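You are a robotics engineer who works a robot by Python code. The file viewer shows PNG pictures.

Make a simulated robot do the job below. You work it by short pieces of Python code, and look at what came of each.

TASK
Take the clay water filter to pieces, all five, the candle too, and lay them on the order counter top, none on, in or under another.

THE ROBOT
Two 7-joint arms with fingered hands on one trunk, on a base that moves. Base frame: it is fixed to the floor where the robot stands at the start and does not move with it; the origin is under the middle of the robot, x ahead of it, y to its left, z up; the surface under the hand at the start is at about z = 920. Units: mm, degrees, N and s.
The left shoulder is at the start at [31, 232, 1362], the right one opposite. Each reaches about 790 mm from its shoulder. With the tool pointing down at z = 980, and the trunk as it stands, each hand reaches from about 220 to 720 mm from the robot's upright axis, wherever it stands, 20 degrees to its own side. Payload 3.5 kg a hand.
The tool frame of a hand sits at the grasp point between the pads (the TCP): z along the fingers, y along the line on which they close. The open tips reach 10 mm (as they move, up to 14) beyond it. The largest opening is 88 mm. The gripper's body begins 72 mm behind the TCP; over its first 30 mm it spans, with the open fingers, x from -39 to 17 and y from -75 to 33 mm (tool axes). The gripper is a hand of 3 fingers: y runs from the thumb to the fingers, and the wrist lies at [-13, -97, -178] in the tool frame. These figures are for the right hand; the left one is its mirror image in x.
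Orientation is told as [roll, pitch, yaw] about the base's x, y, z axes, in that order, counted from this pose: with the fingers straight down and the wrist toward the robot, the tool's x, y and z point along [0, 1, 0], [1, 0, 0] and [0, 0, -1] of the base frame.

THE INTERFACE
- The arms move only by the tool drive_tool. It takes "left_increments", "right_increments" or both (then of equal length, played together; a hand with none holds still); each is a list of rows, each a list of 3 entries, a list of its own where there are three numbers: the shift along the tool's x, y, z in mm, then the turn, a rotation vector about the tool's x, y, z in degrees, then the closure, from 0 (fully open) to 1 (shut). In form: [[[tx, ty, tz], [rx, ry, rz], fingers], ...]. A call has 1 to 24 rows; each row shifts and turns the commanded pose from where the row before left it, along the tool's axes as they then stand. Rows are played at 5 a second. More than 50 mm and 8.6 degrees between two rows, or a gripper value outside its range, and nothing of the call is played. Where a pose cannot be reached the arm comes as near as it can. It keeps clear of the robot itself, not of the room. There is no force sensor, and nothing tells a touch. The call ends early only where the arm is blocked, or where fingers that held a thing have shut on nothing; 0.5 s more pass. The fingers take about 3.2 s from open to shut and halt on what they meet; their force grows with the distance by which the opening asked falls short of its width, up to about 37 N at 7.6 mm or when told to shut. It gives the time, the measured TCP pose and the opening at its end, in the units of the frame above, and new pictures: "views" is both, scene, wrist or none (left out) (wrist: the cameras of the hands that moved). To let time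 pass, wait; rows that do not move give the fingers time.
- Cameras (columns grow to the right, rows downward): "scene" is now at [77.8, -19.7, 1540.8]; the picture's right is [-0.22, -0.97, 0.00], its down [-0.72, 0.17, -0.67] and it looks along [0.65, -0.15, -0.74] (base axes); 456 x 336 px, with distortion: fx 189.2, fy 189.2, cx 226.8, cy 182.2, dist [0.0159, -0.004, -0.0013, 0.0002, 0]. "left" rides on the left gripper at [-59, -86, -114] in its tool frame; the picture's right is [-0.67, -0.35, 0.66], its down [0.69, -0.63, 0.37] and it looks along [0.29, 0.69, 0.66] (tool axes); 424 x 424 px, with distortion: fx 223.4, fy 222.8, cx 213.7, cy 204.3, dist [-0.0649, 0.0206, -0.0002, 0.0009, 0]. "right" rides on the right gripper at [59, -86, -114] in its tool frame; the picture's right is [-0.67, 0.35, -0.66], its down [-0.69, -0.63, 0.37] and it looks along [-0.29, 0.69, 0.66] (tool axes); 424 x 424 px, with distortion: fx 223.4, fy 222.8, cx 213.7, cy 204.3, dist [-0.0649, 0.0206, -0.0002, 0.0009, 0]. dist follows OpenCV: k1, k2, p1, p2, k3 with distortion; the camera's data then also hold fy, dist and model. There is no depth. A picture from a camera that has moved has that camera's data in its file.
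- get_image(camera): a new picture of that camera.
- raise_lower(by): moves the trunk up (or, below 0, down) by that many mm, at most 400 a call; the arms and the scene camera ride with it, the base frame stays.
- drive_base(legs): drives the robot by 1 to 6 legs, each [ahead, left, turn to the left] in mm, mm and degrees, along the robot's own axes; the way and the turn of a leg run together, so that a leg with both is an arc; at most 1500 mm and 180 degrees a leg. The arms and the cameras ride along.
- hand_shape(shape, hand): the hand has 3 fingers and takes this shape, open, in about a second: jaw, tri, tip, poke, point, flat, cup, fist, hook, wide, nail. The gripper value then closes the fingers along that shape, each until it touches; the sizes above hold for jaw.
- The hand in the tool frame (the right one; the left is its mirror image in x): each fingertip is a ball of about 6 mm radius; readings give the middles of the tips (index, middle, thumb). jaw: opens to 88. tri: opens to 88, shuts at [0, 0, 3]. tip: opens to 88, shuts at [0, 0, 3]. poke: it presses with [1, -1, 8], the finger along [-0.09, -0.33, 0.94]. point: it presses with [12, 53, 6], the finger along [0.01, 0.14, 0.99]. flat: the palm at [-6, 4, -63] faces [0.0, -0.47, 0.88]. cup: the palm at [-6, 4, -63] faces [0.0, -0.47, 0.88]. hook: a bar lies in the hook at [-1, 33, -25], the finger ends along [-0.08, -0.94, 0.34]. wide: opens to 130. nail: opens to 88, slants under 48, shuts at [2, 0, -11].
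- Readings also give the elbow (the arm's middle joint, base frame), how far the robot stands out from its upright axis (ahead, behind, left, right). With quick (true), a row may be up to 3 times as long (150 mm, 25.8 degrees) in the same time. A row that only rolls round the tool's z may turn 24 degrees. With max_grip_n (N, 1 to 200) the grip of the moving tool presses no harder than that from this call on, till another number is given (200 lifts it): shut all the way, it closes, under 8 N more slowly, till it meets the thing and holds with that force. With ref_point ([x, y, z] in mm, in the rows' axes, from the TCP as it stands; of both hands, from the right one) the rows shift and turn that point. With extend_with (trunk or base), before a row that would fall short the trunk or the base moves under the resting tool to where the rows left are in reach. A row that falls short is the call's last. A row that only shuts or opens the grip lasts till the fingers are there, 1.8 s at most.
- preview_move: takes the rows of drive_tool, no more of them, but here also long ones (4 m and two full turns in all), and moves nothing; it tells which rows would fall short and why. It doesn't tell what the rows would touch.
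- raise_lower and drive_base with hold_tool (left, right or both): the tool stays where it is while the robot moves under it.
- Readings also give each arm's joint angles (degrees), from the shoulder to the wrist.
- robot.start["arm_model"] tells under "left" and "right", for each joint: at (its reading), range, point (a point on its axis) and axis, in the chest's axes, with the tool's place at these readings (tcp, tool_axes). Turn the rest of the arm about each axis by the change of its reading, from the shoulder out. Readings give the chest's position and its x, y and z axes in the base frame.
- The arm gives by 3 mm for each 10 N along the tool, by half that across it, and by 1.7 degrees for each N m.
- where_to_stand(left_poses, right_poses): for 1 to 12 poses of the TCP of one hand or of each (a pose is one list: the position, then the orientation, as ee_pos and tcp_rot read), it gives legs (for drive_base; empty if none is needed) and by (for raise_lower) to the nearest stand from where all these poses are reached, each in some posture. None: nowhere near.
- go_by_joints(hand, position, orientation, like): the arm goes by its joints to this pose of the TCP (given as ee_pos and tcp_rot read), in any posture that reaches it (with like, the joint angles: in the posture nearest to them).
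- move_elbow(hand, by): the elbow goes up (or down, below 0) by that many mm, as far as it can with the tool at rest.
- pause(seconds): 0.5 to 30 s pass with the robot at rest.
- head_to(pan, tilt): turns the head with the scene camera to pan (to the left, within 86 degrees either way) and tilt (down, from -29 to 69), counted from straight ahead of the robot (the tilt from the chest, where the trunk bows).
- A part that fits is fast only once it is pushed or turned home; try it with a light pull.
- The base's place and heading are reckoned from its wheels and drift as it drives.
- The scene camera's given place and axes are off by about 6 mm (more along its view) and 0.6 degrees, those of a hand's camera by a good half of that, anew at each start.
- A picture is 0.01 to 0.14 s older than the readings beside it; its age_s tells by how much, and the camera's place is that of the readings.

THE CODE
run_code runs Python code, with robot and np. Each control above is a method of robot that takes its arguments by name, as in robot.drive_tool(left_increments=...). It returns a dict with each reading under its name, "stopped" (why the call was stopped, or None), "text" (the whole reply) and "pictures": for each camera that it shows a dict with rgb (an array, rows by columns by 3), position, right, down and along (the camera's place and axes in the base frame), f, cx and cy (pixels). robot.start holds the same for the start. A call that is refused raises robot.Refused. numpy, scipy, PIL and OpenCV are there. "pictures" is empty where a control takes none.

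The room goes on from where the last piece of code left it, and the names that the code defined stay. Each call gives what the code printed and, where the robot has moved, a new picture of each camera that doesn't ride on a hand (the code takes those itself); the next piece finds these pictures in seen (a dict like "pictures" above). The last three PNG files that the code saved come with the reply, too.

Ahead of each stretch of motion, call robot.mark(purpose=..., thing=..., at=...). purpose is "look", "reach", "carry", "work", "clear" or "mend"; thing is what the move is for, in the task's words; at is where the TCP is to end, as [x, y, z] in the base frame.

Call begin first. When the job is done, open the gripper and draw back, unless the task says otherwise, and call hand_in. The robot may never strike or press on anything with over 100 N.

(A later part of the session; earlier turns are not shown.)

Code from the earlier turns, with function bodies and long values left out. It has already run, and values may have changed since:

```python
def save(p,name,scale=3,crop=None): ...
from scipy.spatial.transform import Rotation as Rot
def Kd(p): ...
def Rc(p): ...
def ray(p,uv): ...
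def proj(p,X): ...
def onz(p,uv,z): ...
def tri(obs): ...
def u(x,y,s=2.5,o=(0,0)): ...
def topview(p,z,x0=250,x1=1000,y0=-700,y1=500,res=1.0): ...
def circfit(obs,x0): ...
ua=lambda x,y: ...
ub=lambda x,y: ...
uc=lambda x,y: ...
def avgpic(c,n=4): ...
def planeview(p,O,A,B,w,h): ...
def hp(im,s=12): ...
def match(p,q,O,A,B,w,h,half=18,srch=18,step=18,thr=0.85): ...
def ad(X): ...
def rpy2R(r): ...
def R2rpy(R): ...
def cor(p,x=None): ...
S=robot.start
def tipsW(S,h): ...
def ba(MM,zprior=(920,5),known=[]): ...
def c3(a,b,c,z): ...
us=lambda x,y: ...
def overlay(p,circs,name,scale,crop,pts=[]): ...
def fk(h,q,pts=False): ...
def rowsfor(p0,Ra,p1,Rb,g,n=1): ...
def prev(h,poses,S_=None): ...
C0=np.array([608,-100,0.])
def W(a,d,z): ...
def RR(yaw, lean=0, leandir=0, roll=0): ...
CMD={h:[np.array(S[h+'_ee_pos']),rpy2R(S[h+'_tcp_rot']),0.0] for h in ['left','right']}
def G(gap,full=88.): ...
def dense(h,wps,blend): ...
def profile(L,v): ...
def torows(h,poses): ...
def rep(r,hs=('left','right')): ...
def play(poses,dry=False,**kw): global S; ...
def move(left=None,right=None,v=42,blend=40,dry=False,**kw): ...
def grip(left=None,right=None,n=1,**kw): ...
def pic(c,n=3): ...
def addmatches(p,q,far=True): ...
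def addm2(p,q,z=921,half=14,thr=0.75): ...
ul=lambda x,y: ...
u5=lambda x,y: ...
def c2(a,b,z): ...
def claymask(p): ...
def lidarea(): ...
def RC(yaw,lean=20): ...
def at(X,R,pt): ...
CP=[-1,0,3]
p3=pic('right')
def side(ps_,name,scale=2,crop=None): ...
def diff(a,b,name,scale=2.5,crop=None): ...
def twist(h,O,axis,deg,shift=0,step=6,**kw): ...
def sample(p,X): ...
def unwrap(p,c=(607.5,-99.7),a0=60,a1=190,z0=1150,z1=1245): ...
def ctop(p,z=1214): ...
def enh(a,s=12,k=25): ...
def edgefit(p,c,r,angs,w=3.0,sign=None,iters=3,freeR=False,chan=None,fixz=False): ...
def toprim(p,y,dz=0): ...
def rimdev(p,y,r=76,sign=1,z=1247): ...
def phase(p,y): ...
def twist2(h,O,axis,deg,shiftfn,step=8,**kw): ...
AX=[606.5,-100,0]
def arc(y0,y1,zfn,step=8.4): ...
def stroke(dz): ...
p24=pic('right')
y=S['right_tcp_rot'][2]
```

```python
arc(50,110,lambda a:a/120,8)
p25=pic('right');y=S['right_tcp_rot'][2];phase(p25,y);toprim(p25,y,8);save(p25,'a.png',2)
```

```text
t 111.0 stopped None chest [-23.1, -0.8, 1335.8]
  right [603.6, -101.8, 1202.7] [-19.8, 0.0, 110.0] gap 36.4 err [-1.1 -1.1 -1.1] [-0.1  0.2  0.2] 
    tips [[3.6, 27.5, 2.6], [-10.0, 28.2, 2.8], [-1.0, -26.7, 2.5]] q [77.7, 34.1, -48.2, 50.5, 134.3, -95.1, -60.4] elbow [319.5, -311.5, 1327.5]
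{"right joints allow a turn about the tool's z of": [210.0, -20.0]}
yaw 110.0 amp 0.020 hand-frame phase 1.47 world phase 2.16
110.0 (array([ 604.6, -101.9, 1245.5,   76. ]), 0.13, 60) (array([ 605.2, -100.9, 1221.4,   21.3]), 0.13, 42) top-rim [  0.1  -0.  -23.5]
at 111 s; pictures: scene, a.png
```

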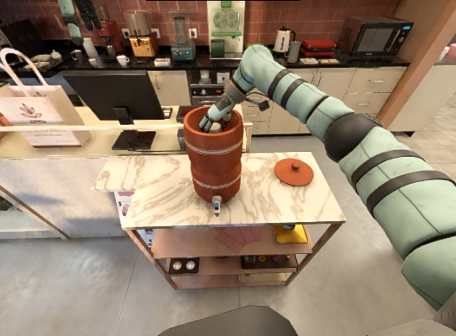

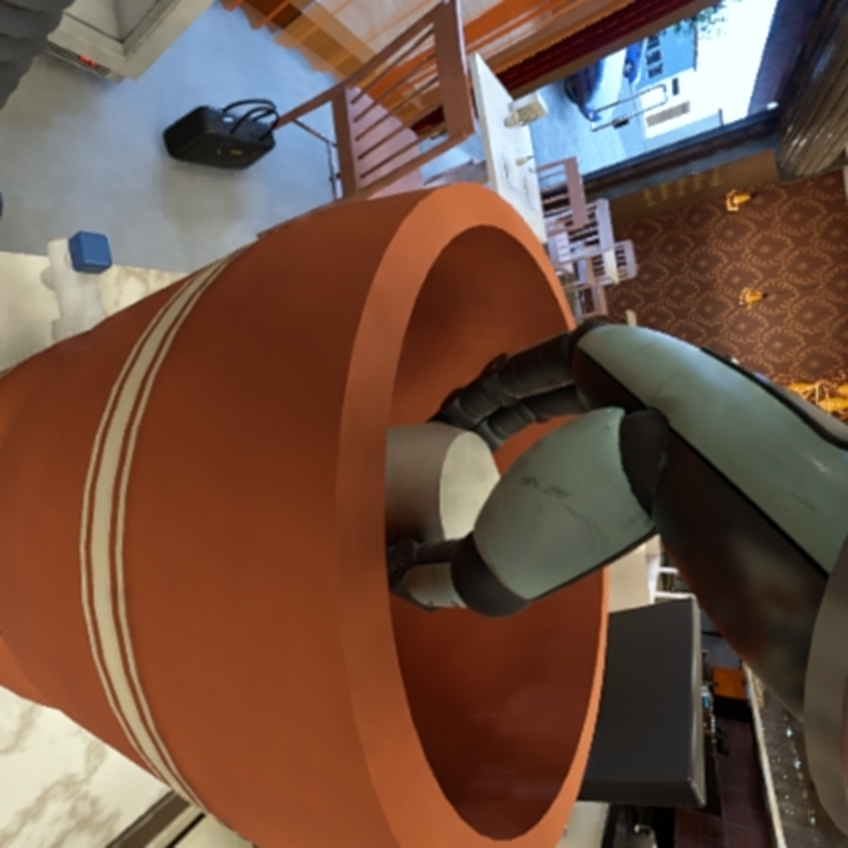

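```python
p26=stroke(9)
```

```text
t 112.5 stopped None chest [-24.5, 0.2, 1335.6]
  right [603.7, -99.3, 1203.9] [-19.8, 0.0, 110.0] gap 65.8 err [-1.   1.4  0.1] [-0.1  0.2  0.2] 
    tips [[5.4, 39.5, 2.7], [-8.5, 39.2, 2.8], [-0.9, -39.9, 2.2]] q [77.8, 34.1, -48.2, 50.4, 134.4, -95.3, -60.2] elbow [322.8, -309.3, 1330.2]
{"right joints allow a turn about the tool's z of": [210.0, -20.0]}
t 116.6 stopped None chest [-23.8, 1.4, 1336.3]
  right [605.2, -97.5, 1201.6] [-20.3, -0.1, -24.9] gap 66.0 err [-2.1  0.7  0.8] [-0.3  0.   0.3] 
    tips [[5.6, 39.0, 4.0], [-8.9, 39.2, 3.6], [-0.9, -39.9, 2.2]] q [95.9, 21.3, -82.0, 54.1, 98.2, -116.1, 107.5] elbow [332.7, -215.9, 1385.6]
{"right joints allow a turn about the tool's z of": [20.0, -90.0]}
t 118.3 stopped None chest [-24.3, 1.1, 1336.3]
  right [604.7, -97.6, 1201.4] [-20.3, -0.1, -24.8] gap 38.5 err [-2.6  0.6  0.6] [-0.3  0.   0.4] 
    tips [[5.2, 28.8, 3.3], [-7.7, 28.7, 3.4], [0.6, -27.3, 2.5]] q [95.9, 21.3, -82.0, 54.3, 98.1, -116.0, 107.5] elbow [334.3, -219.8, 1385.6]
{"right joints allow a turn about the tool's z of": [20.0, -90.0]}
t 122.6 stopped None chest [-20.4, 0.9, 1335.3]
  right [605.0, -99.7, 1202.0] [-19.5, -0.2, 110.3] gap 36.0 err [ 0.3  1.  -2.9] [0.  0.5 0.5] 
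    tips [[6.3, 28.1, 3.3], [-8.8, 27.7, 3.2], [-0.6, -26.9, 2.0]] q [78.1, 34.3, -49.1, 50.2, 135.5, -95.0, -60.8] elbow [323.0, -313.2, 1329.6]
{"right joints allow a turn about the tool's z of": [170.0, -20.0]}
yaw 110.3 amp 0.019 hand-frame phase 1.77 world phase 2.76
110.3 (array([ 604.3, -102.2, 1246.8,   76. ]), 0.11, 60) (array([ 604.9, -101.1, 1223.9,   21.3]), 0.13, 42) top-rim [  0.   -0.  -22.3]
at 123 s; pictures: scene, a.png
```

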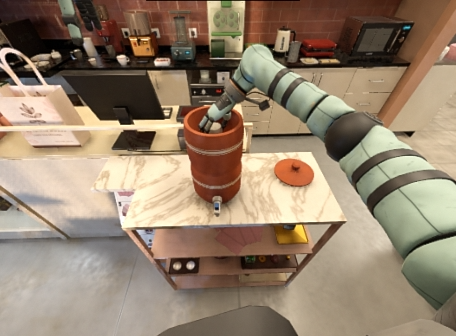

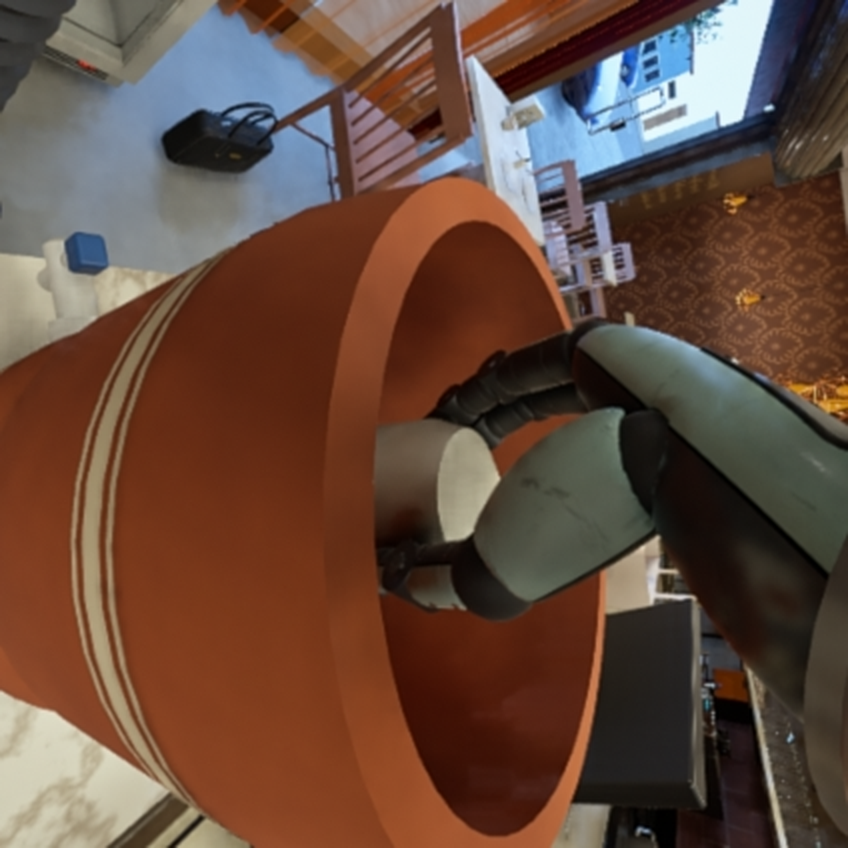

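```python
p27=stroke(10)
```

```text
t 124.8 stopped None chest [-24.6, -0.9, 1336.8]
  right [601.9, -99.5, 1205.5] [-19.4, 0.1, 110.2] gap 65.9 err [-2.8  1.2  0.6] [-0.3  0.5  0.4] 
    tips [[5.2, 39.1, 3.3], [-8.8, 39.9, 4.7], [-1.4, -39.8, 2.1]] q [78.5, 34.1, -49.3, 49.8, 135.5, -95.4, -60.3] elbow [324.3, -309.6, 1330.8]
{"right joints allow a turn about the tool's z of": [170.0, -20.0]}
t 128.9 stopped None chest [-24.4, 1.4, 1332.8]
  right [605.0, -96.6, 1202.9] [-20.5, 0.0, -24.9] gap 65.9 err [-2.3  1.6  1. ] [-0.5  0.2  0.3] 
    tips [[5.2, 39.1, 3.3], [-8.8, 39.9, 4.7], [-1.4, -39.8, 2.1]] q [97.8, 21.2, -85.3, 53.6, 100.7, -114.1, 106.9] elbow [330.8, -212.8, 1395.3]
{"right joints allow a turn about the tool's z of": [20.0, -90.0]}
t 131.3 stopped None chest [-25.7, 1.4, 1333.8]
  right [604.1, -97.1, 1202.2] [-20.4, 0.1, -24.8] gap 37.7 err [-3.2  1.1  0.3] [-0.3  0.3  0.4] 
    tips [[5.1, 29.3, 3.4], [-9.8, 28.8, 3.2], [0.2, -26.4, 1.9]] q [97.7, 21.3, -85.2, 53.6, 100.5, -113.8, 106.7] elbow [330.4, -214.1, 1391.2]
{"right joints allow a turn about the tool's z of": [20.0, -90.0]}
t 135.5 stopped None chest [-23.5, -1.0, 1334.3]
  right [600.5, -100.9, 1207.2] [-19.8, 0.0, 110.1] gap 36.4 err [-4.2 -0.2  1.1] [-0.1  0.2  0.3] 
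    tips [[5.5, 28.7, 2.4], [-8.3, 29.2, 3.2], [0.2, -26.4, 1.9]] q [78.7, 35.0, -50.4, 50.8, 136.3, -94.5, -60.5] elbow [323.0, -316.5, 1333.0]
{"right joints allow a turn about the tool's z of": [170.0, -20.0]}
yaw 110.1 amp 0.017 hand-frame phase 1.39 world phase 2.18
110.1 (array([ 604.4, -101.9, 1247.1,   76. ]), 0.18, 60) (array([ 602.6,  -98.5, 1227.1,   21.3]), 0.14, 42) top-rim [ -2.8   1.5 -19. ]
at 135 s; pictures: scene, a.png
```

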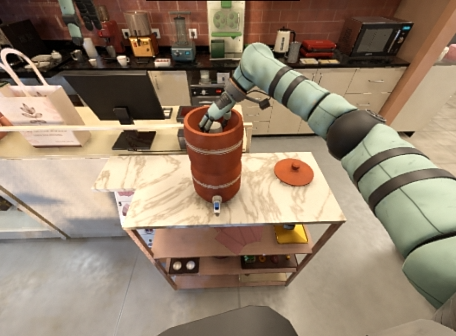

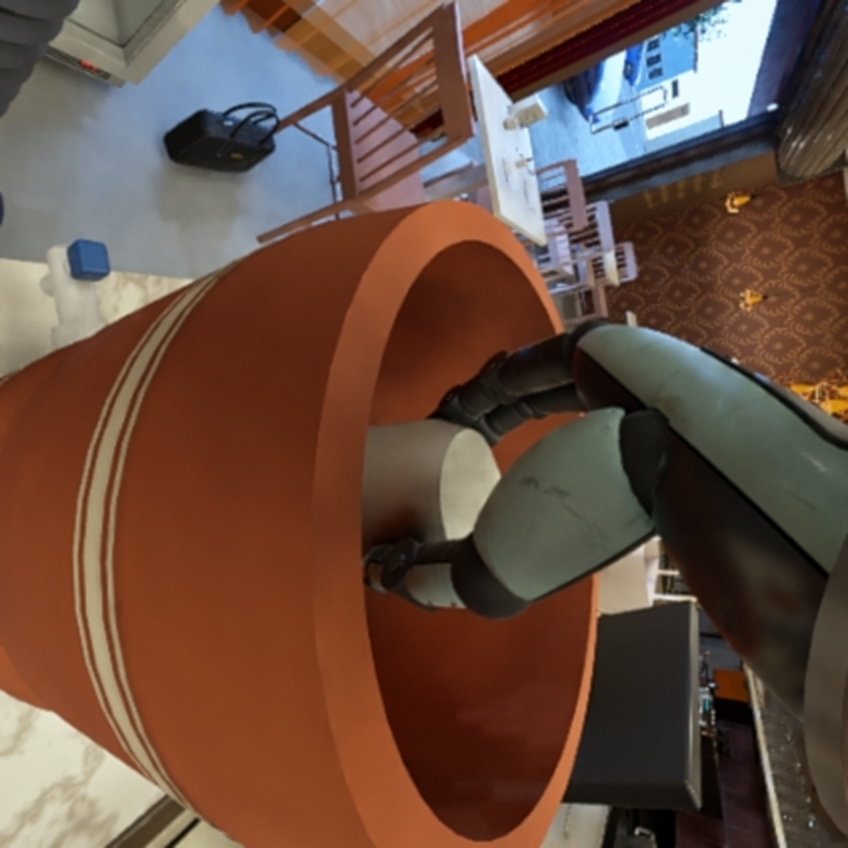

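```python
CMD['right'][0]=CMD['right'][0]+[-3.0,0.9,0.7]
robot.mark(purpose='carry',thing='candle',at=[float(v) for v in W(-320,-110,950)])
wp=[(at([604.5,-100,1250],RC(105),CP),RC(105))]
move(right=wp,v=12)
wp=[(at([605,-100,1400],RC(65),CP),RC(65))]
move(right=wp,dry=True)
move(right=wp,v=35)
p28=pic('right');save(p28,'a.png',2);ps28=pic('scene');save(ps28,'b.png',7,(160,40,280,170));pl28=pic('left');save(pl28,'c.png',4,(230,0,424,250))
```

```text
t 137.2 stopped None chest [-23.3, -1.0, 1334.2]
  right [602.8, -100.5, 1252.8] [-19.4, 0.1, 105.5] gap 36.4 err [0.2 0.  0.3] [-0.3  0.6  0.5] 
    tips [[5.5, 28.7, 2.4], [-8.3, 29.2, 3.2], [1.2, -26.9, 3.1]] q [83.6, 37.3, -52.5, 52.1, 137.9, -94.0, -53.5] elbow [323.6, -317.1, 1361.8]
{"right joints allow a turn about the tool's z of": [170.0, -20.0]}
8 every row is in reach
right fingertips at the last pose, as now bent (base frame): [[612.0, -70.0, 1398.0], [624.0, -75.0, 1402.0], [593.0, -122.0, 1400.0]]
t 139.4 stopped None chest [-23.7, -0.7, 1334.1]
  right [604.8, -98.3, 1403.2] [-19.8, 0.4, 65.5] gap 36.4 err [1.6 0.9 0.7] [-0.3  0.3  0.5] 
    tips [[5.5, 28.7, 2.4], [-8.3, 29.2, 3.2], [1.2, -26.9, 3.1]] q [103.4, 44.2, -64.3, 60.7, 123.6, -84.7, -5.6] elbow [299.1, -318.4, 1464.4]
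{"right joints allow a turn about the tool's z of": [140.0, -30.0]}
at 139 s; pictures: scene, a.png, b.png, c.png
```

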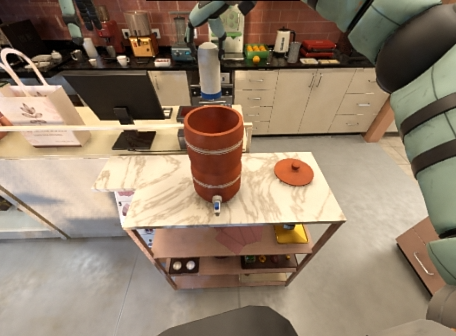

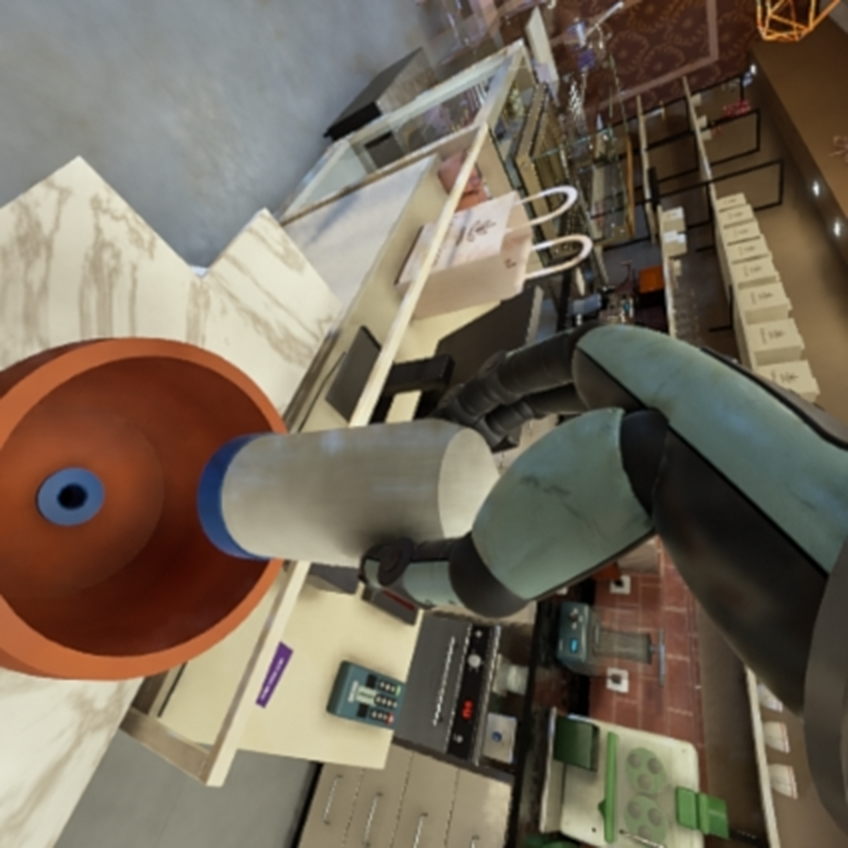

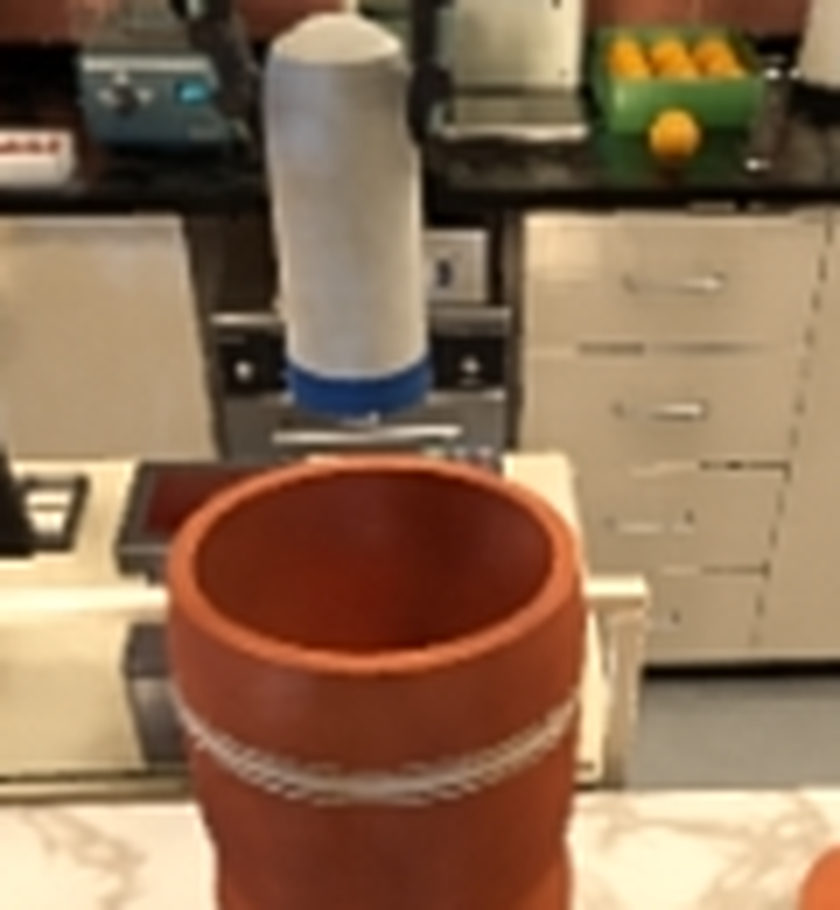

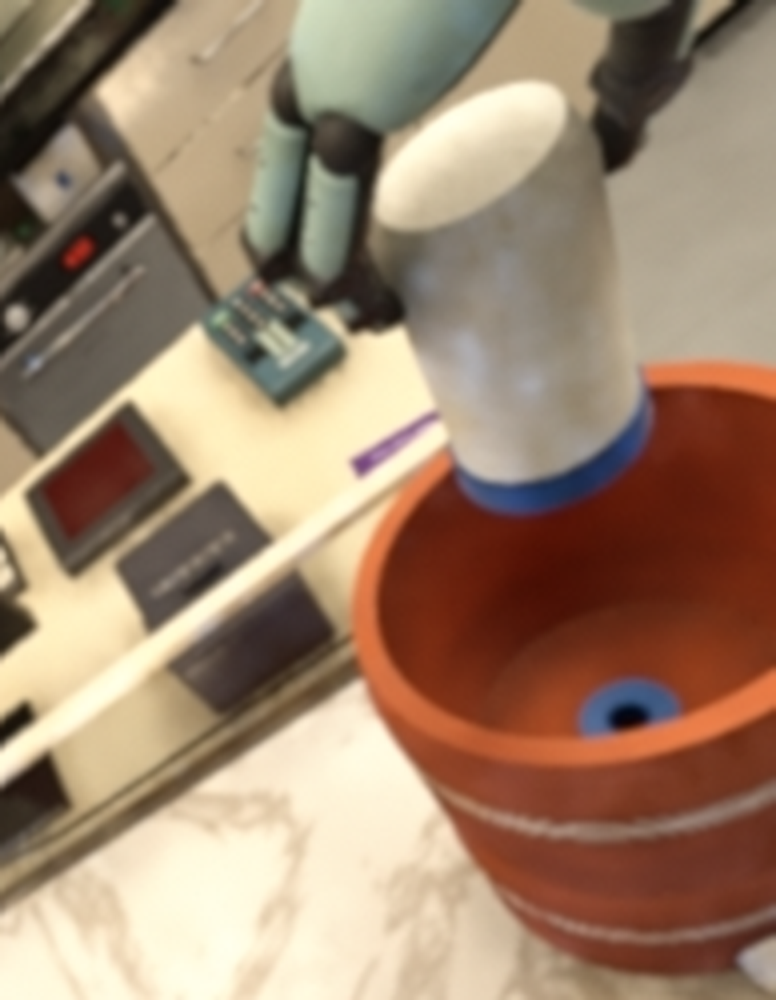

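```python
u2=lambda x,y:u(x,y,2);u7=lambda x,y:u(x,y,7,(160,40));u4=lambda x,y:u(x,y,4,(230,0))
def c3b(a,b,c,z): return circfit([(p28,[u2(*q) for q in a]),(ps28,[u7(*q) for q in b]),(pl28,[u4(*q) for q in c])],[606,-100,z,26])
print('top',c3b([(438,480),(462,428),(445,520),(490,455)],[(270,48),(335,62),(402,46),(335,14)],[(378,200),(410,230),(500,195),(565,115),(525,82),(440,120)],1422))
print('blue top',c3b([(220,495),(232,455),(232,535)],[(300,370),(355,380),(415,366)],[(470,474),(520,485),(600,452),(638,410)],1320))
print('blue bot',c3b([(198,495),(212,457),(212,538)],[(305,406),(360,415),(415,404)],[(475,502),(520,515),(610,480),(648,432)],1305))
print('socket',c3b([(37,495),(70,467),(104,495),(70,526)],[],[(580,718),(632,678),(681,705),(598,690)],1100))
print(tri([(p28,u2(72,496)),(pl28,u4(629,717))]))
save(p28,'a.png',12,(5,220,70,280));save(pl28,'b.png',14,(360,155,415,200))
def RLAY(psi,down=20,roll=0):
    c=np.array([np.cos(np.radians(psi)),np.sin(np.radians(psi)),0]);U=np.array([0,0,1.]);d=np.radians(down)
    z=c*np.cos(d)-U*np.sin(d);x=c*np.sin(d)+U*np.cos(d);R=np.stack([x,np.cross(z,x),z],1)
    return Rot.from_rotvec(c*np.radians(roll)).as_matrix()@R
for psi in (15,35):
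    R=RLAY(psi,22,8);X=W(-290,-115,950);print(X,'wrist',X+R@[-13,-97,-178],ad(X+R@[-13,-97,-178]),'mid',X+R@[-24,40,-30])
    prev('right',[([560,-330,1390],RC(50)),(X+[0,0,130],R),(X,R)])
```

```text
top (array([ 603.3,  -96. , 1424.2,   21.9]), np.float64(3.5997296219796495))
blue top (array([ 604.1,  -96.4, 1327.4,   25.3]), np.float64(0.5083301426228402))
blue bot (array([ 604.9,  -96.5, 1315.2,   27.5]), np.float64(0.6149528385848919))
socket (array([ 604. ,  -98.9, 1108.4,   20.5]), np.float64(0.2870509614790715))
(array([ 604.3,  -98.7, 1107.1]), [0.3, 0.3])
[ 440.  -362.9  950. ] wrist [ 253.  -321.4 1017.6] (np.float64(-284.8159454905055), np.float64(-306.48387676198075)) mid [ 414.3 -409.2  933.5]
right every row is in reach
right fingertips at the last pose, as now bent (base frame): [[452.0, -389.0, 950.0], [446.0, -389.0, 937.0], [436.0, -336.0, 953.0]]
[ 440.  -362.9  950. ] wrist [ 250.1 -387.9 1017.6] (np.float64(-350.61992520636346), np.float64(-296.70903705905704)) mid [ 431.7 -415.2  933.5]
right every row is in reach
right fingertips at the last pose, as now bent (base frame): [[460.0, -384.0, 950.0], [455.0, -385.0, 937.0], [427.0, -339.0, 953.0]]
at 139 s; pictures: scene, a.png, b.png
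```

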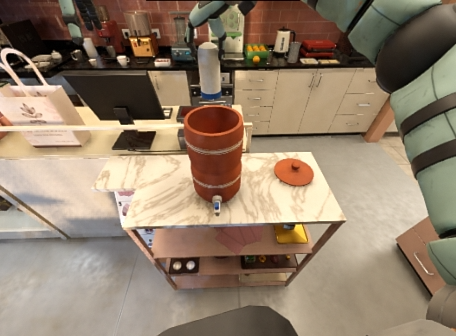

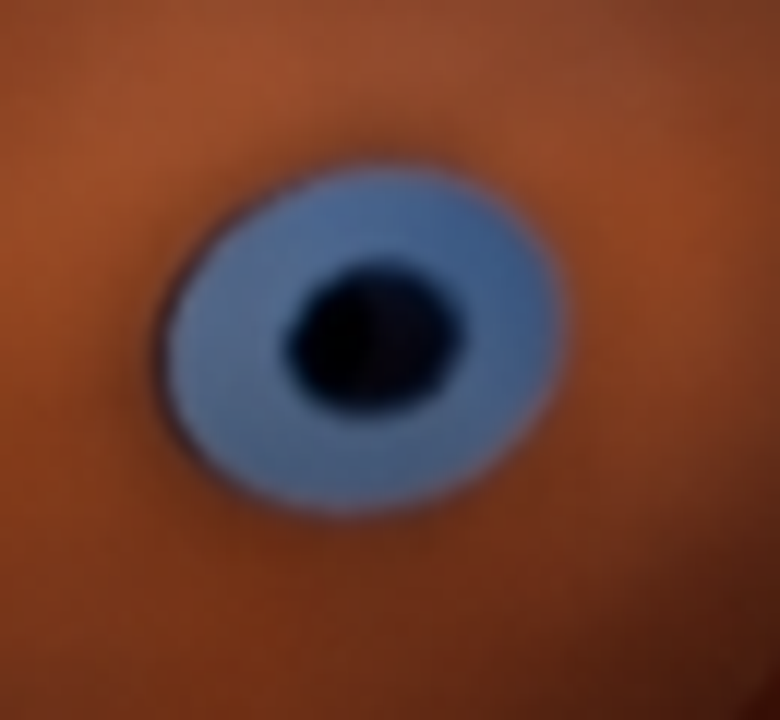

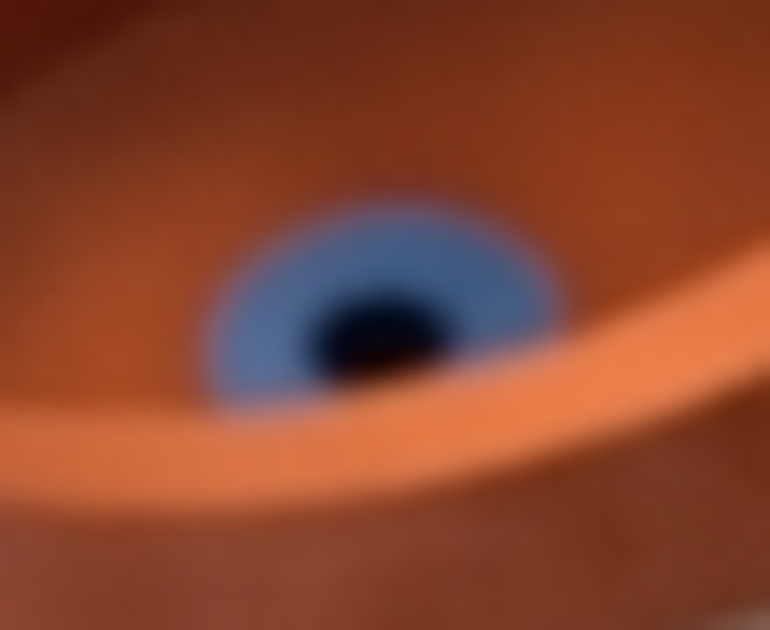

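```python
RL=RLAY(10,21,3);XL=W(-300,-118,0)
robot.mark(purpose='carry',thing='candle',at=[float(XL[0]),float(XL[1]),949])
wp=[([535,-320,1375],RC(55,24)),(at(XL+[0,0,1090],RL,CP),RL),(at(XL+[0,0,980],RL,CP),RL)]
move(right=wp,dry=True,blend=80)
print(np.degrees(Rot.from_matrix(RC(55,24).T@RL).as_rotvec()))
f,L=dense('right',wp,80)
for t in np.linspace(0,L,14):
    p,R,g=f(t);tip=p+R@np.array([np.sin(np.radians(20)),0,np.cos(np.radians(20))])*106
    print(p,'end',tip,round(np.linalg.norm(tip[:2]-C0[:2])),'wrist',p+R@[-13,-97,-178],'cam',p+R@[59,-86,-114])
```

```text
31 every row is in reach
right fingertips at the last pose, as now bent (base frame): [[444.0, -403.0, 988.0], [439.0, -403.0, 975.0], [432.0, -348.0, 986.0]]
[-53.8  46.  134. ]
[ 603.2  -99.2 1402.5] end [ 603.2  -99.2 1296.5] 5 wrist [ 518.1 -166.5 1574.2] cam [ 481.3 -137.2 1489.4]
[ 576.4 -186.1 1391.7] end [ 578.8 -187.7 1285.7] 92 wrist [ 482.8 -245.  1562.1] cam [ 450.1 -214.4 1476.1]
[ 550.  -270.5 1380.2] end [ 554.8 -273.7 1274.4] 182 wrist [ 448.7 -320.3 1549.1] cam [ 420.2 -288.9 1461.9]
[ 530.7 -318.7 1360. ] end [ 538.8 -313.3 1254.4] 224 wrist [ 418.2 -369.8 1521.2] cam [ 396.8 -327.6 1436.5]
[ 518.9 -328.3 1330.4] end [ 534.2 -303.3 1228.5] 216 wrist [ 389.4 -388.6 1474.8] cam [ 381.2 -326.8 1400.6]
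[ 507.8 -334.  1299.8] end [ 533.6 -292.2 1205.9] 206 wrist [ 361.1 -396.5 1425.6] cam [ 368.8 -320.5 1365.9]
[ 496.8 -339.7 1269.3] end [ 535.3 -285.4 1186.8] 199 wrist [ 333.8 -397.2 1375.9] cam [ 358.8 -313.6 1333.7]
[ 485.8 -345.4 1238.7] end [ 538.5 -283.8 1170.3] 197 wrist [ 308.8 -391.1 1327.4] cam [ 351.3 -307.  1304.4]
[ 474.7 -351.  1208.1] end [ 541.8 -288.2 1155.4] 199 wrist [ 287.4 -379.1 1281.5] cam [ 345.8 -301.8 1277.6]
[ 463.7 -356.7 1177.6] end [ 544.2 -298.4 1140.7] 208 wrist [ 270.3 -362.8 1239.5] cam [ 342.  -298.9 1253.2]
[ 452.6 -362.4 1147. ] end [ 544.5 -314.3 1124.9] 224 wrist [ 258.  -343.9 1202.2] cam [ 339.2 -299.  1230.5]
[ 441.6 -368.1 1116.4] end [ 541.8 -335.  1106.9] 244 wrist [ 250.7 -324.3 1170.3] cam [ 336.8 -302.5 1209.1]
[ 433.5 -372.3 1069.6] end [ 537.9 -353.8 1067.7] 263 wrist [ 248.9 -309.2 1126.2] cam [ 335.5 -307.4 1169.9]
[ 432.8 -372.6  982. ] end [ 537.1 -354.2  980.2] 264 wrist [ 248.2 -309.6 1038.7] cam [ 334.7 -307.8 1082.3]
at 139 s; pictures: scene
```

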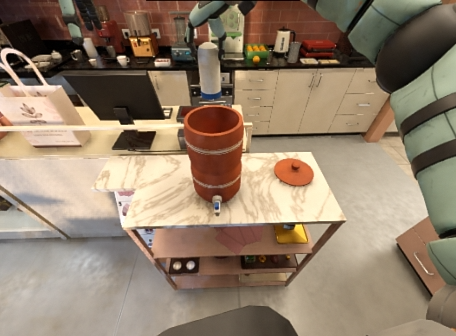

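```python
RL=RLAY(15,21,3);XL=W(-305,-118,0)
wp=[([535,-320,1370],RC(15,22)),(at(XL+[0,0,1070],RL,CP),RL),(at(XL+[0,0,978],RL,CP),RL)]
move(right=wp,dry=True,blend=80)
move(right=wp,blend=80,v=44)
p29=pic('right');save(p29,'a.png',2.5);ps29=pic('scene');save(ps29,'b.png',7,(240,150,370,260))
```

```text
27 every row is in reach
right fingertips at the last pose, as now bent (base frame): [[445.0, -407.0, 986.0], [440.0, -408.0, 973.0], [429.0, -353.0, 984.0]]
t 145.9 stopped None chest [-26.6, -0.5, 1336.4]
  right [431.9, -378.5, 982.4] [68.6, 2.7, -74.6] gap 36.2 err [ 0.  -0.7  2.4] [-0.4  0.3  0.4] 
    tips [[5.1, 29.2, 3.1], [-8.6, 29.4, 4.1], [1.2, -26.9, 3.1]] q [-13.4, 32.7, -12.0, 109.0, -23.9, -47.8, 163.8] elbow [-37.3, -399.3, 1083.7]
{"right joints allow a turn about the tool's z of": [160.0, -30.0]}
at 146 s; pictures: scene, a.png, b.png
```

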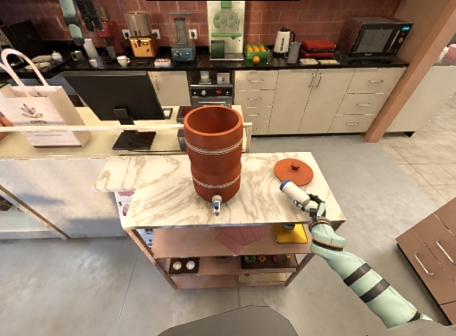

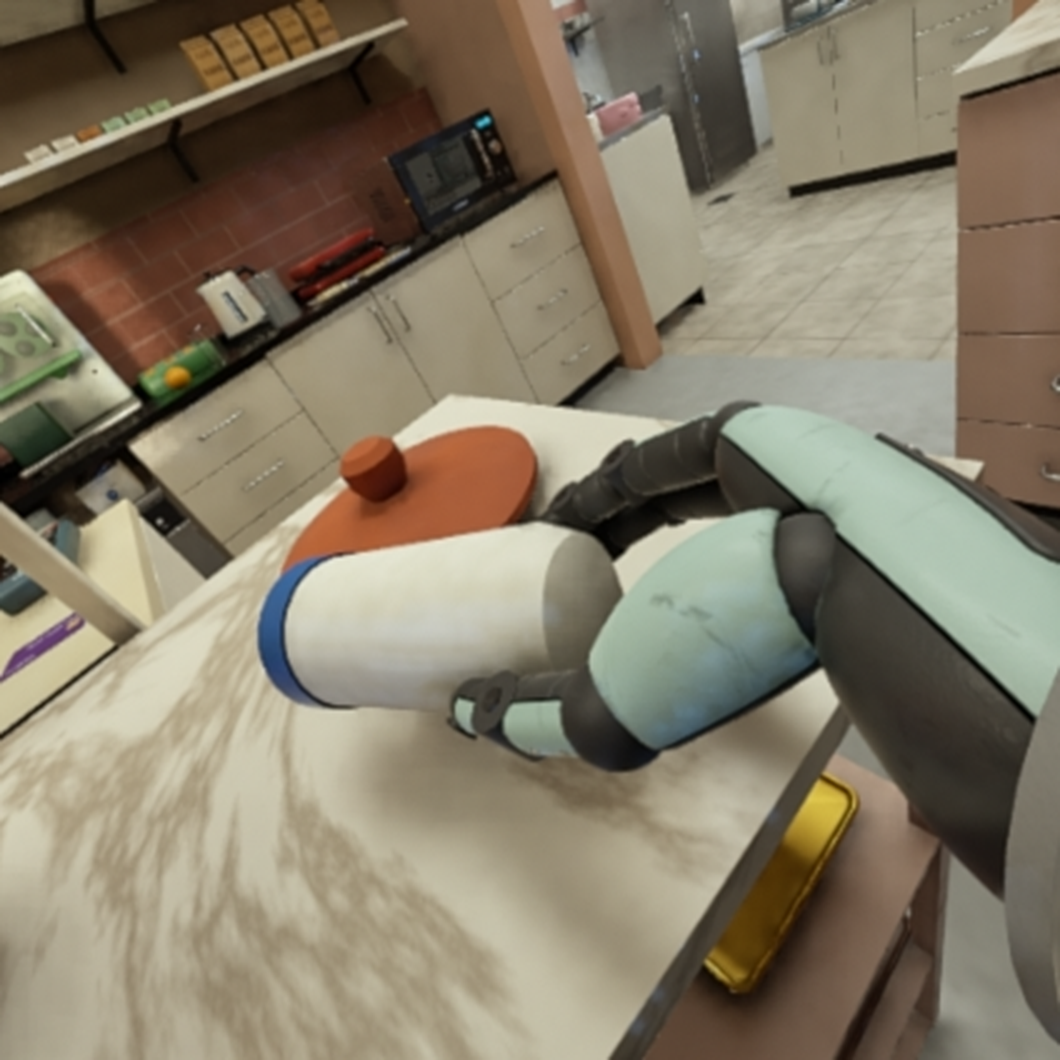

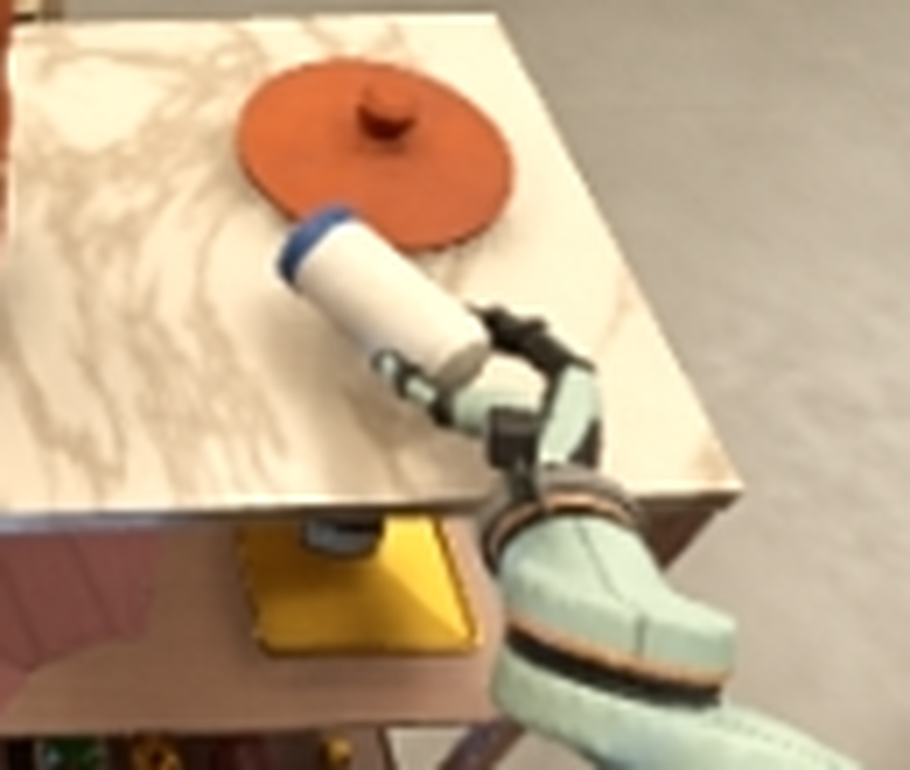

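```python
RL=RLAY(15,19,3)
move(right=[(at(XL+[0,0,947],RL,CP),RL)],v=8)
pa=pic('right')
move(right=[(at(XL+[0,0,944.5],RL,CP),RL)],v=8)
p30=pic('right');side([p29,pa,p30],'a.png',3,(90,190,270,330))
```

```text
t 147.5 stopped None chest [-26.6, -0.7, 1336.5]
  right [433.5, -379.5, 951.8] [70.8, 3.1, -74.7] gap 36.2 err [ 1.7 -1.7  2.9] [0.  0.2 0.3] 
    tips [[5.1, 29.2, 3.1], [-8.6, 29.4, 4.1], [1.2, -26.9, 3.1]] q [-14.4, 22.0, -5.8, 101.7, -35.2, -34.6, 159.5] elbow [-41.1, -348.0, 1058.8]
{"right joints allow a turn about the tool's z of": [160.0, -10.0]}
t 148.3 stopped None chest [-26.5, -0.5, 1336.2]
  right [433.1, -380.2, 949.2] [70.8, 3.1, -74.7] gap 36.2 err [ 1.3 -2.4  2.8] [0.  0.2 0.3] 
    tips [[5.1, 29.2, 3.1], [-8.6, 29.4, 4.1], [1.2, -26.9, 3.1]] q [-14.4, 20.4, -4.6, 101.2, -35.6, -33.0, 157.5] elbow [-41.7, -340.7, 1054.1]
{"right joints allow a turn about the tool's z of": [160.0, -10.0]}
at 148 s; pictures: scene, a.png
```

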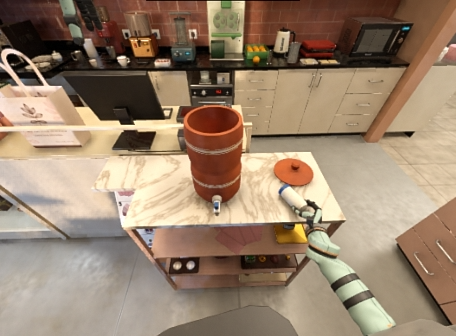

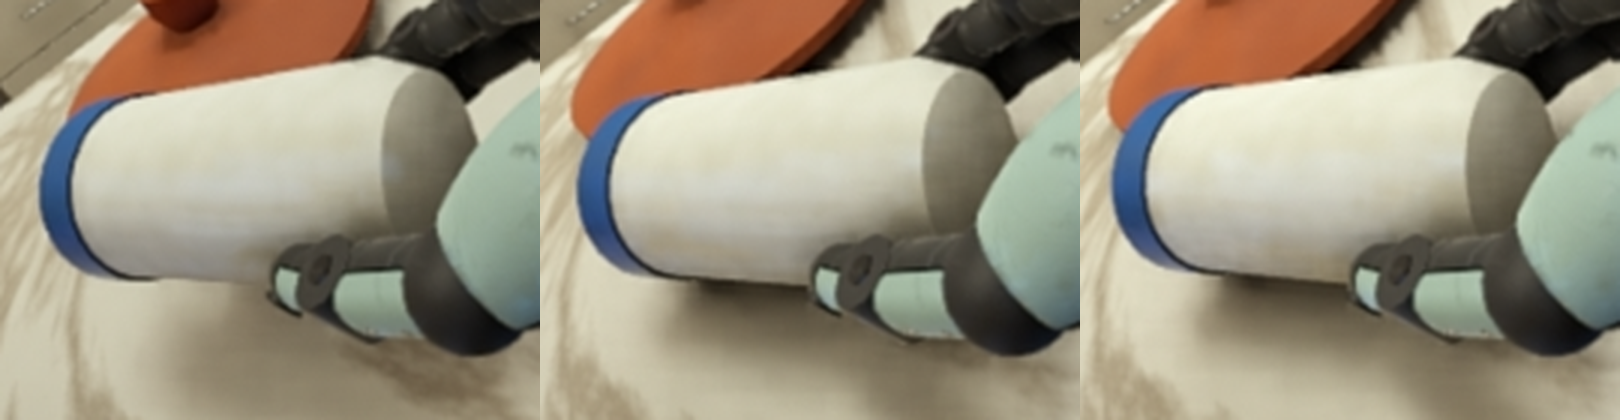

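```python
move(right=[(at(XL+[0,0,941.3],RL,CP),RL)],v=8)
p31=pic('right');side([pa,p30,p31],'a.png',3,(90,190,270,330))
```

```text
t 149.4 stopped None chest [-26.8, -0.5, 1336.8]
  right [432.8, -380.2, 948.2] [70.9, 3.1, -74.7] gap 36.2 err [ 1.  -2.4  5. ] [0.1 0.1 0.3] 
    tips [[5.1, 29.2, 3.1], [-8.8, 27.6, 3.7], [1.8, -26.7, 2.7]] q [-14.4, 18.8, -3.3, 100.2, -36.5, -31.1, 156.0] elbow [-39.6, -336.5, 1054.4]
{"right joints allow a turn about the tool's z of": [160.0, -10.0]}
at 149 s; pictures: scene, a.png
```

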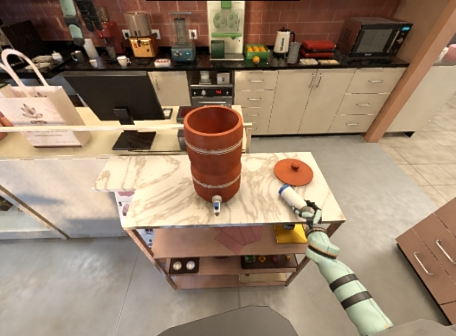

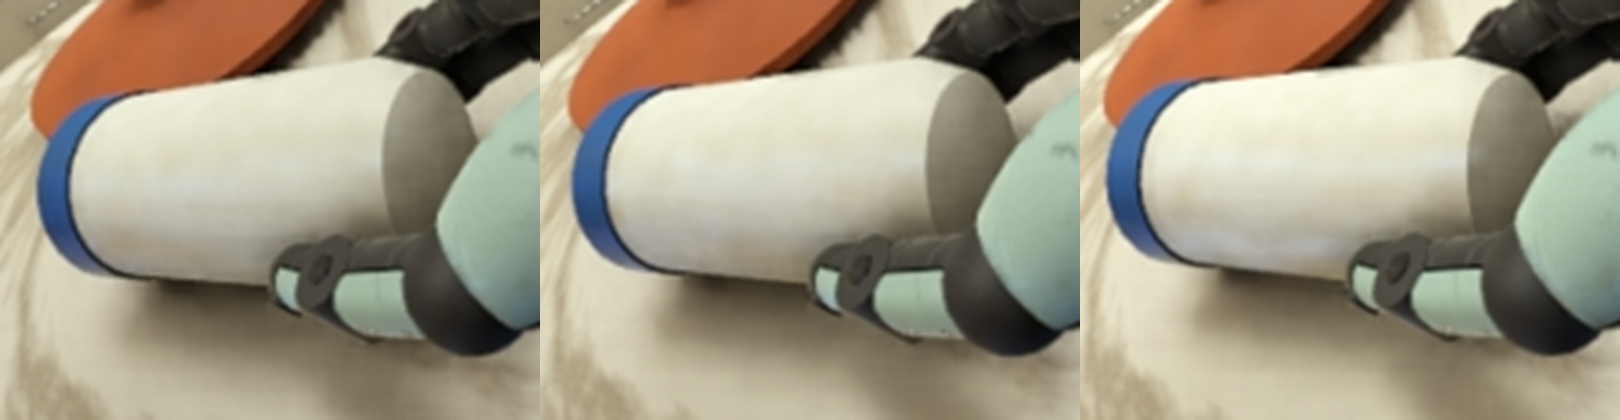

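```python
robot.mark(purpose='clear',thing='candle',at=[410,-385,1030])
play({'right':[(CMD['right'][0],CMD['right'][1],G(g)) for g in (30,38,44,50,56,62,68)]})
p32=pic('right');side([p31,p32],'a.png',3,(70,170,290,350))
```

```text
t 151.4 stopped None chest [-26.7, -0.4, 1336.8]
  right [432.8, -378.8, 945.0] [70.9, 3.1, -74.7] gap 68.5 err [ 1.  -1.   1.8] [0.1 0.1 0.3] 
    tips [[5.3, 40.5, 2.3], [-9.2, 40.3, 4.1], [0.9, -40.6, 3.3]] q [-14.3, 18.8, -3.3, 100.1, -36.7, -31.0, 156.0] elbow [-39.6, -336.5, 1054.4]
{"right joints allow a turn about the tool's z of": [160.0, -10.0]}
at 151 s; pictures: scene, a.png
```

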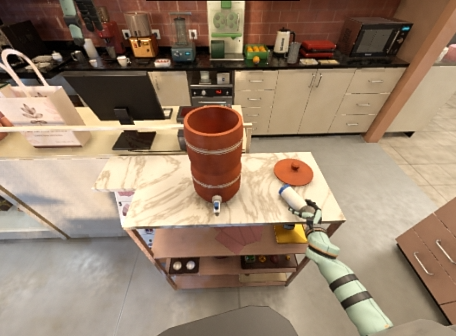

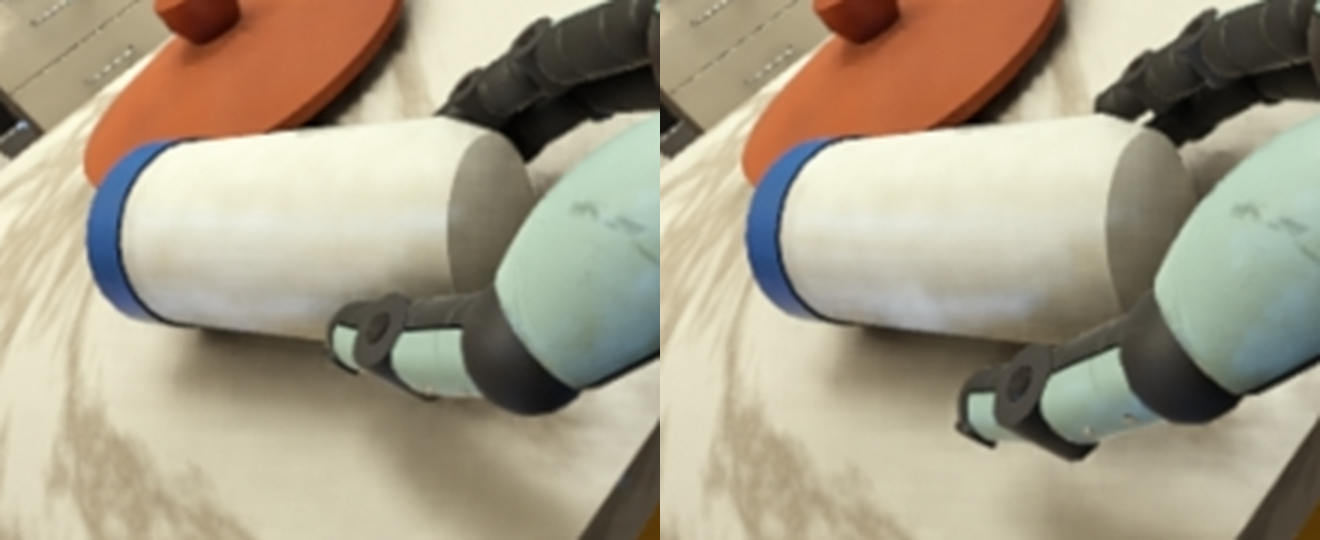

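```python
CMD['right'][0]=CMD['right'][0]+[0.3,-0.5,1.5]
PC=np.array([605.5,-99.3,0])
def silh(p,pts,c):
    for q in pts:
        o,v=ray(p,q);t=((c[:2]-o[:2])@v[:2])/(v[:2]@v[:2]);X=o+t*v;print(round(X[2]),round(np.linalg.norm(X[:2]-c[:2]),1),end=' | ')
    print()
overlay(p3,[(606.3,-96.2,z,r) for z,r in ((1247.5,85.8),(1235,89),(1220,92),(1205,94),(1190,95))],'a.png',3.5,(0,110,260,410))
def both(c,z,turn=0,r=86.0,lean=25):
    out={}
    for h,sg in (('left',1),('right',-1)):
        R=RR(-90*sg+turn,lean,turn);e=np.array([-np.sin(np.radians(turn)),np.cos(np.radians(turn)),0])*sg
        out[h]=(at(np.array([c[0],c[1],z])+e*r,R,[sg*1.0,0,3]),R)
    return out
UP=W(250,-30,0);print(UP)
seq=[both(PC,1290,r=83),both(PC,1220),both(PC,1260),both(UP,1260,-12),both(UP,1052,-12)]
prev('left',[s['left'] for s in seq])
prev('right',[([395,-388,1020],RL),([480,-300,1270],RR(50,25))]+[s['right'] for s in seq]);
X,R=seq[-1]['right']
for q in ([17,-75,-72],[-39,-75,-72],[59,-86,-114],[0,-57,-45]): Y=X+R@q;print(Y,np.linalg.norm((Y-PC)[:2]))
```

```text
[626.  151.1   0. ]
left every row is in reach
left fingertips at the last pose, as now bent (base frame): [[628.0, 189.0, 1052.0], [641.0, 185.0, 1057.0], [653.0, 285.0, 1055.0]]
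right every row is in reach
right fingertips at the last pose, as now bent (base frame): [[610.0, 107.0, 1047.0], [624.0, 105.0, 1052.0], [598.0, 27.0, 1050.0]]
[ 545.6    3.6 1112.4] 119.10442548611135
[ 595.2   -6.9 1136. ] 92.96190987249327
[ 488.7    4.5 1132.7] 156.23841751018014
[ 575.6   15.7 1095.1] 118.8079381767614
at 151 s; pictures: scene, a.png
```

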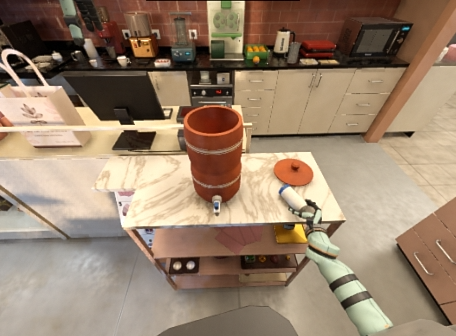

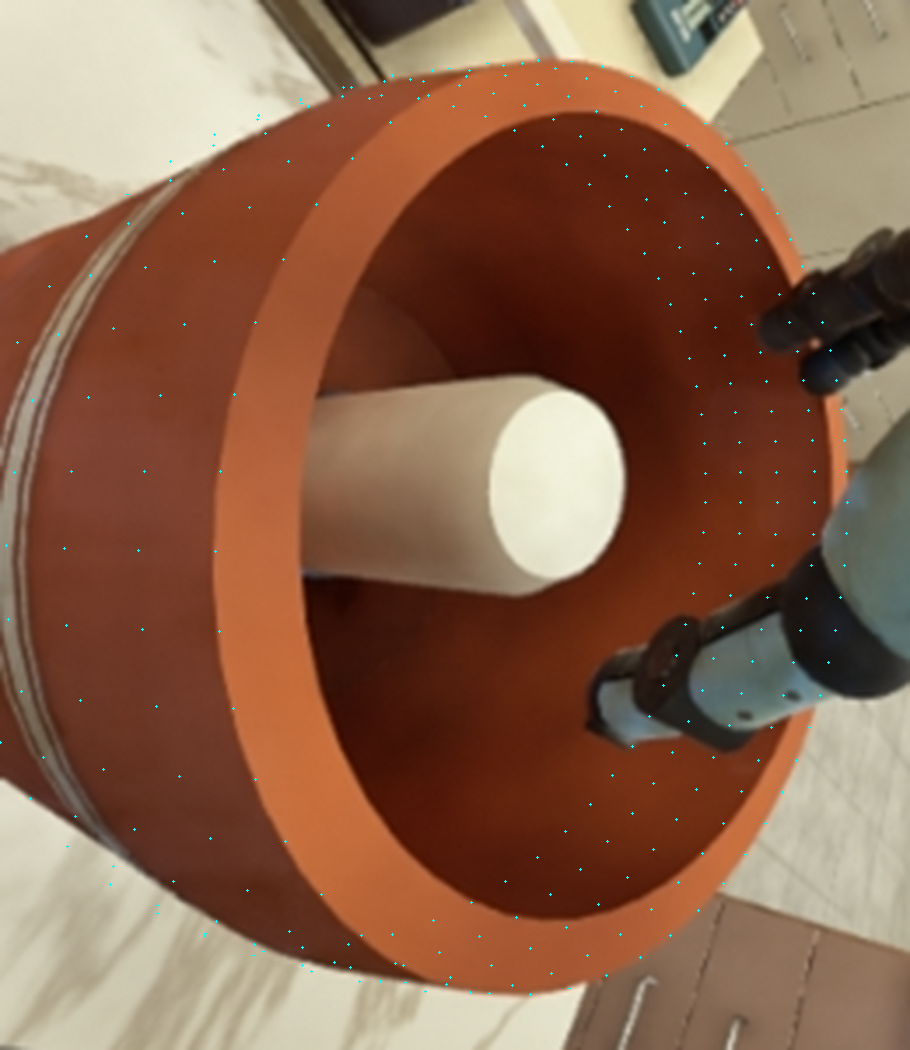

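```python
robot.mark(purpose='reach',thing='upper pot of the clay water filter',at=[605,-185,1222])
b0=both(PC,1310,r=84);b1=both(PC,1272,r=83)
wl=[(b0['left'][0]+[-10,10,10],b0['left'][1],G(44)),b1['left']]
wr=[([400,-388,1015],RL,G(70)),([500,-300,1270],RR(55,25),G(50)),b0['right']+(G(44),),b1['right']]
move(left=wl,right=wr,dry=True,blend=50)
move(left=wl,right=wr,blend=50,v=45,max_grip_n=200)
pr=pic('right');pl=pic('left')
for p,h,n in ((pr,'right','a.png'),(pl,'left','b.png')):
    overlay(p,[(PC[0],PC[1],1247,86),(PC[0],PC[1],1247,76)],n,2,(0,0,424,424),tipsW(S,h))
print(edgefit(pr,[605,-101,1247],76,np.arange(130,330,4),sign=1,w=5),edgefit(pl,[605,-99,1247],76,np.arange(30,230,4),sign=1,w=5))
```

```text
28 every row is in reach
left fingertips at the last pose, as now bent (base frame): [[598.0, -64.0, 1273.0], [611.0, -65.0, 1278.0], [602.0, 35.0, 1276.0]]
right fingertips at the last pose, as now bent (base frame): [[600.0, -141.0, 1269.0], [614.0, -141.0, 1274.0], [606.0, -222.0, 1271.0]]
t 159.4 stopped None chest [-24.4, -0.9, 1335.0]
  left [601.3, -15.2, 1276.0] [24.8, -0.2, -89.7] gap 43.8 err [-2.   1.1  1.7] [-0.2  0.2  0.3] 
    tips [[-4.1, 28.3, 2.2], [9.5, 27.9, 2.0], [-0.1, -29.3, 2.3]] q [80.1, 21.4, -34.4, 62.1, 99.6, -89.4, -25.2] elbow [332.1, 248.8, 1324.4]
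  right [604.6, -180.6, 1275.7] [-24.8, 0.4, 90.4] gap 45.0 err [1.3 1.7 1.4] [-0.4  0.2  0.4] 
    tips [[4.9, 29.5, 3.1], [-9.6, 28.7, 3.4], [0.1, -29.0, 2.9]] q [112.7, 55.5, -117.4, 69.2, -32.4, 54.1, 72.4] elbow [269.9, -364.6, 1493.4]
{"left joints allow a turn about the tool's z of": [30.0, -150.0], "right joints allow a turn about the tool's z of": [60.0, -60.0]}
(array([ 602.3, -101.9, 1247.6,   76. ]), 0.1, 50) (array([ 604.3,  -97.8, 1244.3,   76. ]), 0.14, 50)
at 159 s; pictures: scene, a.png, b.png
```

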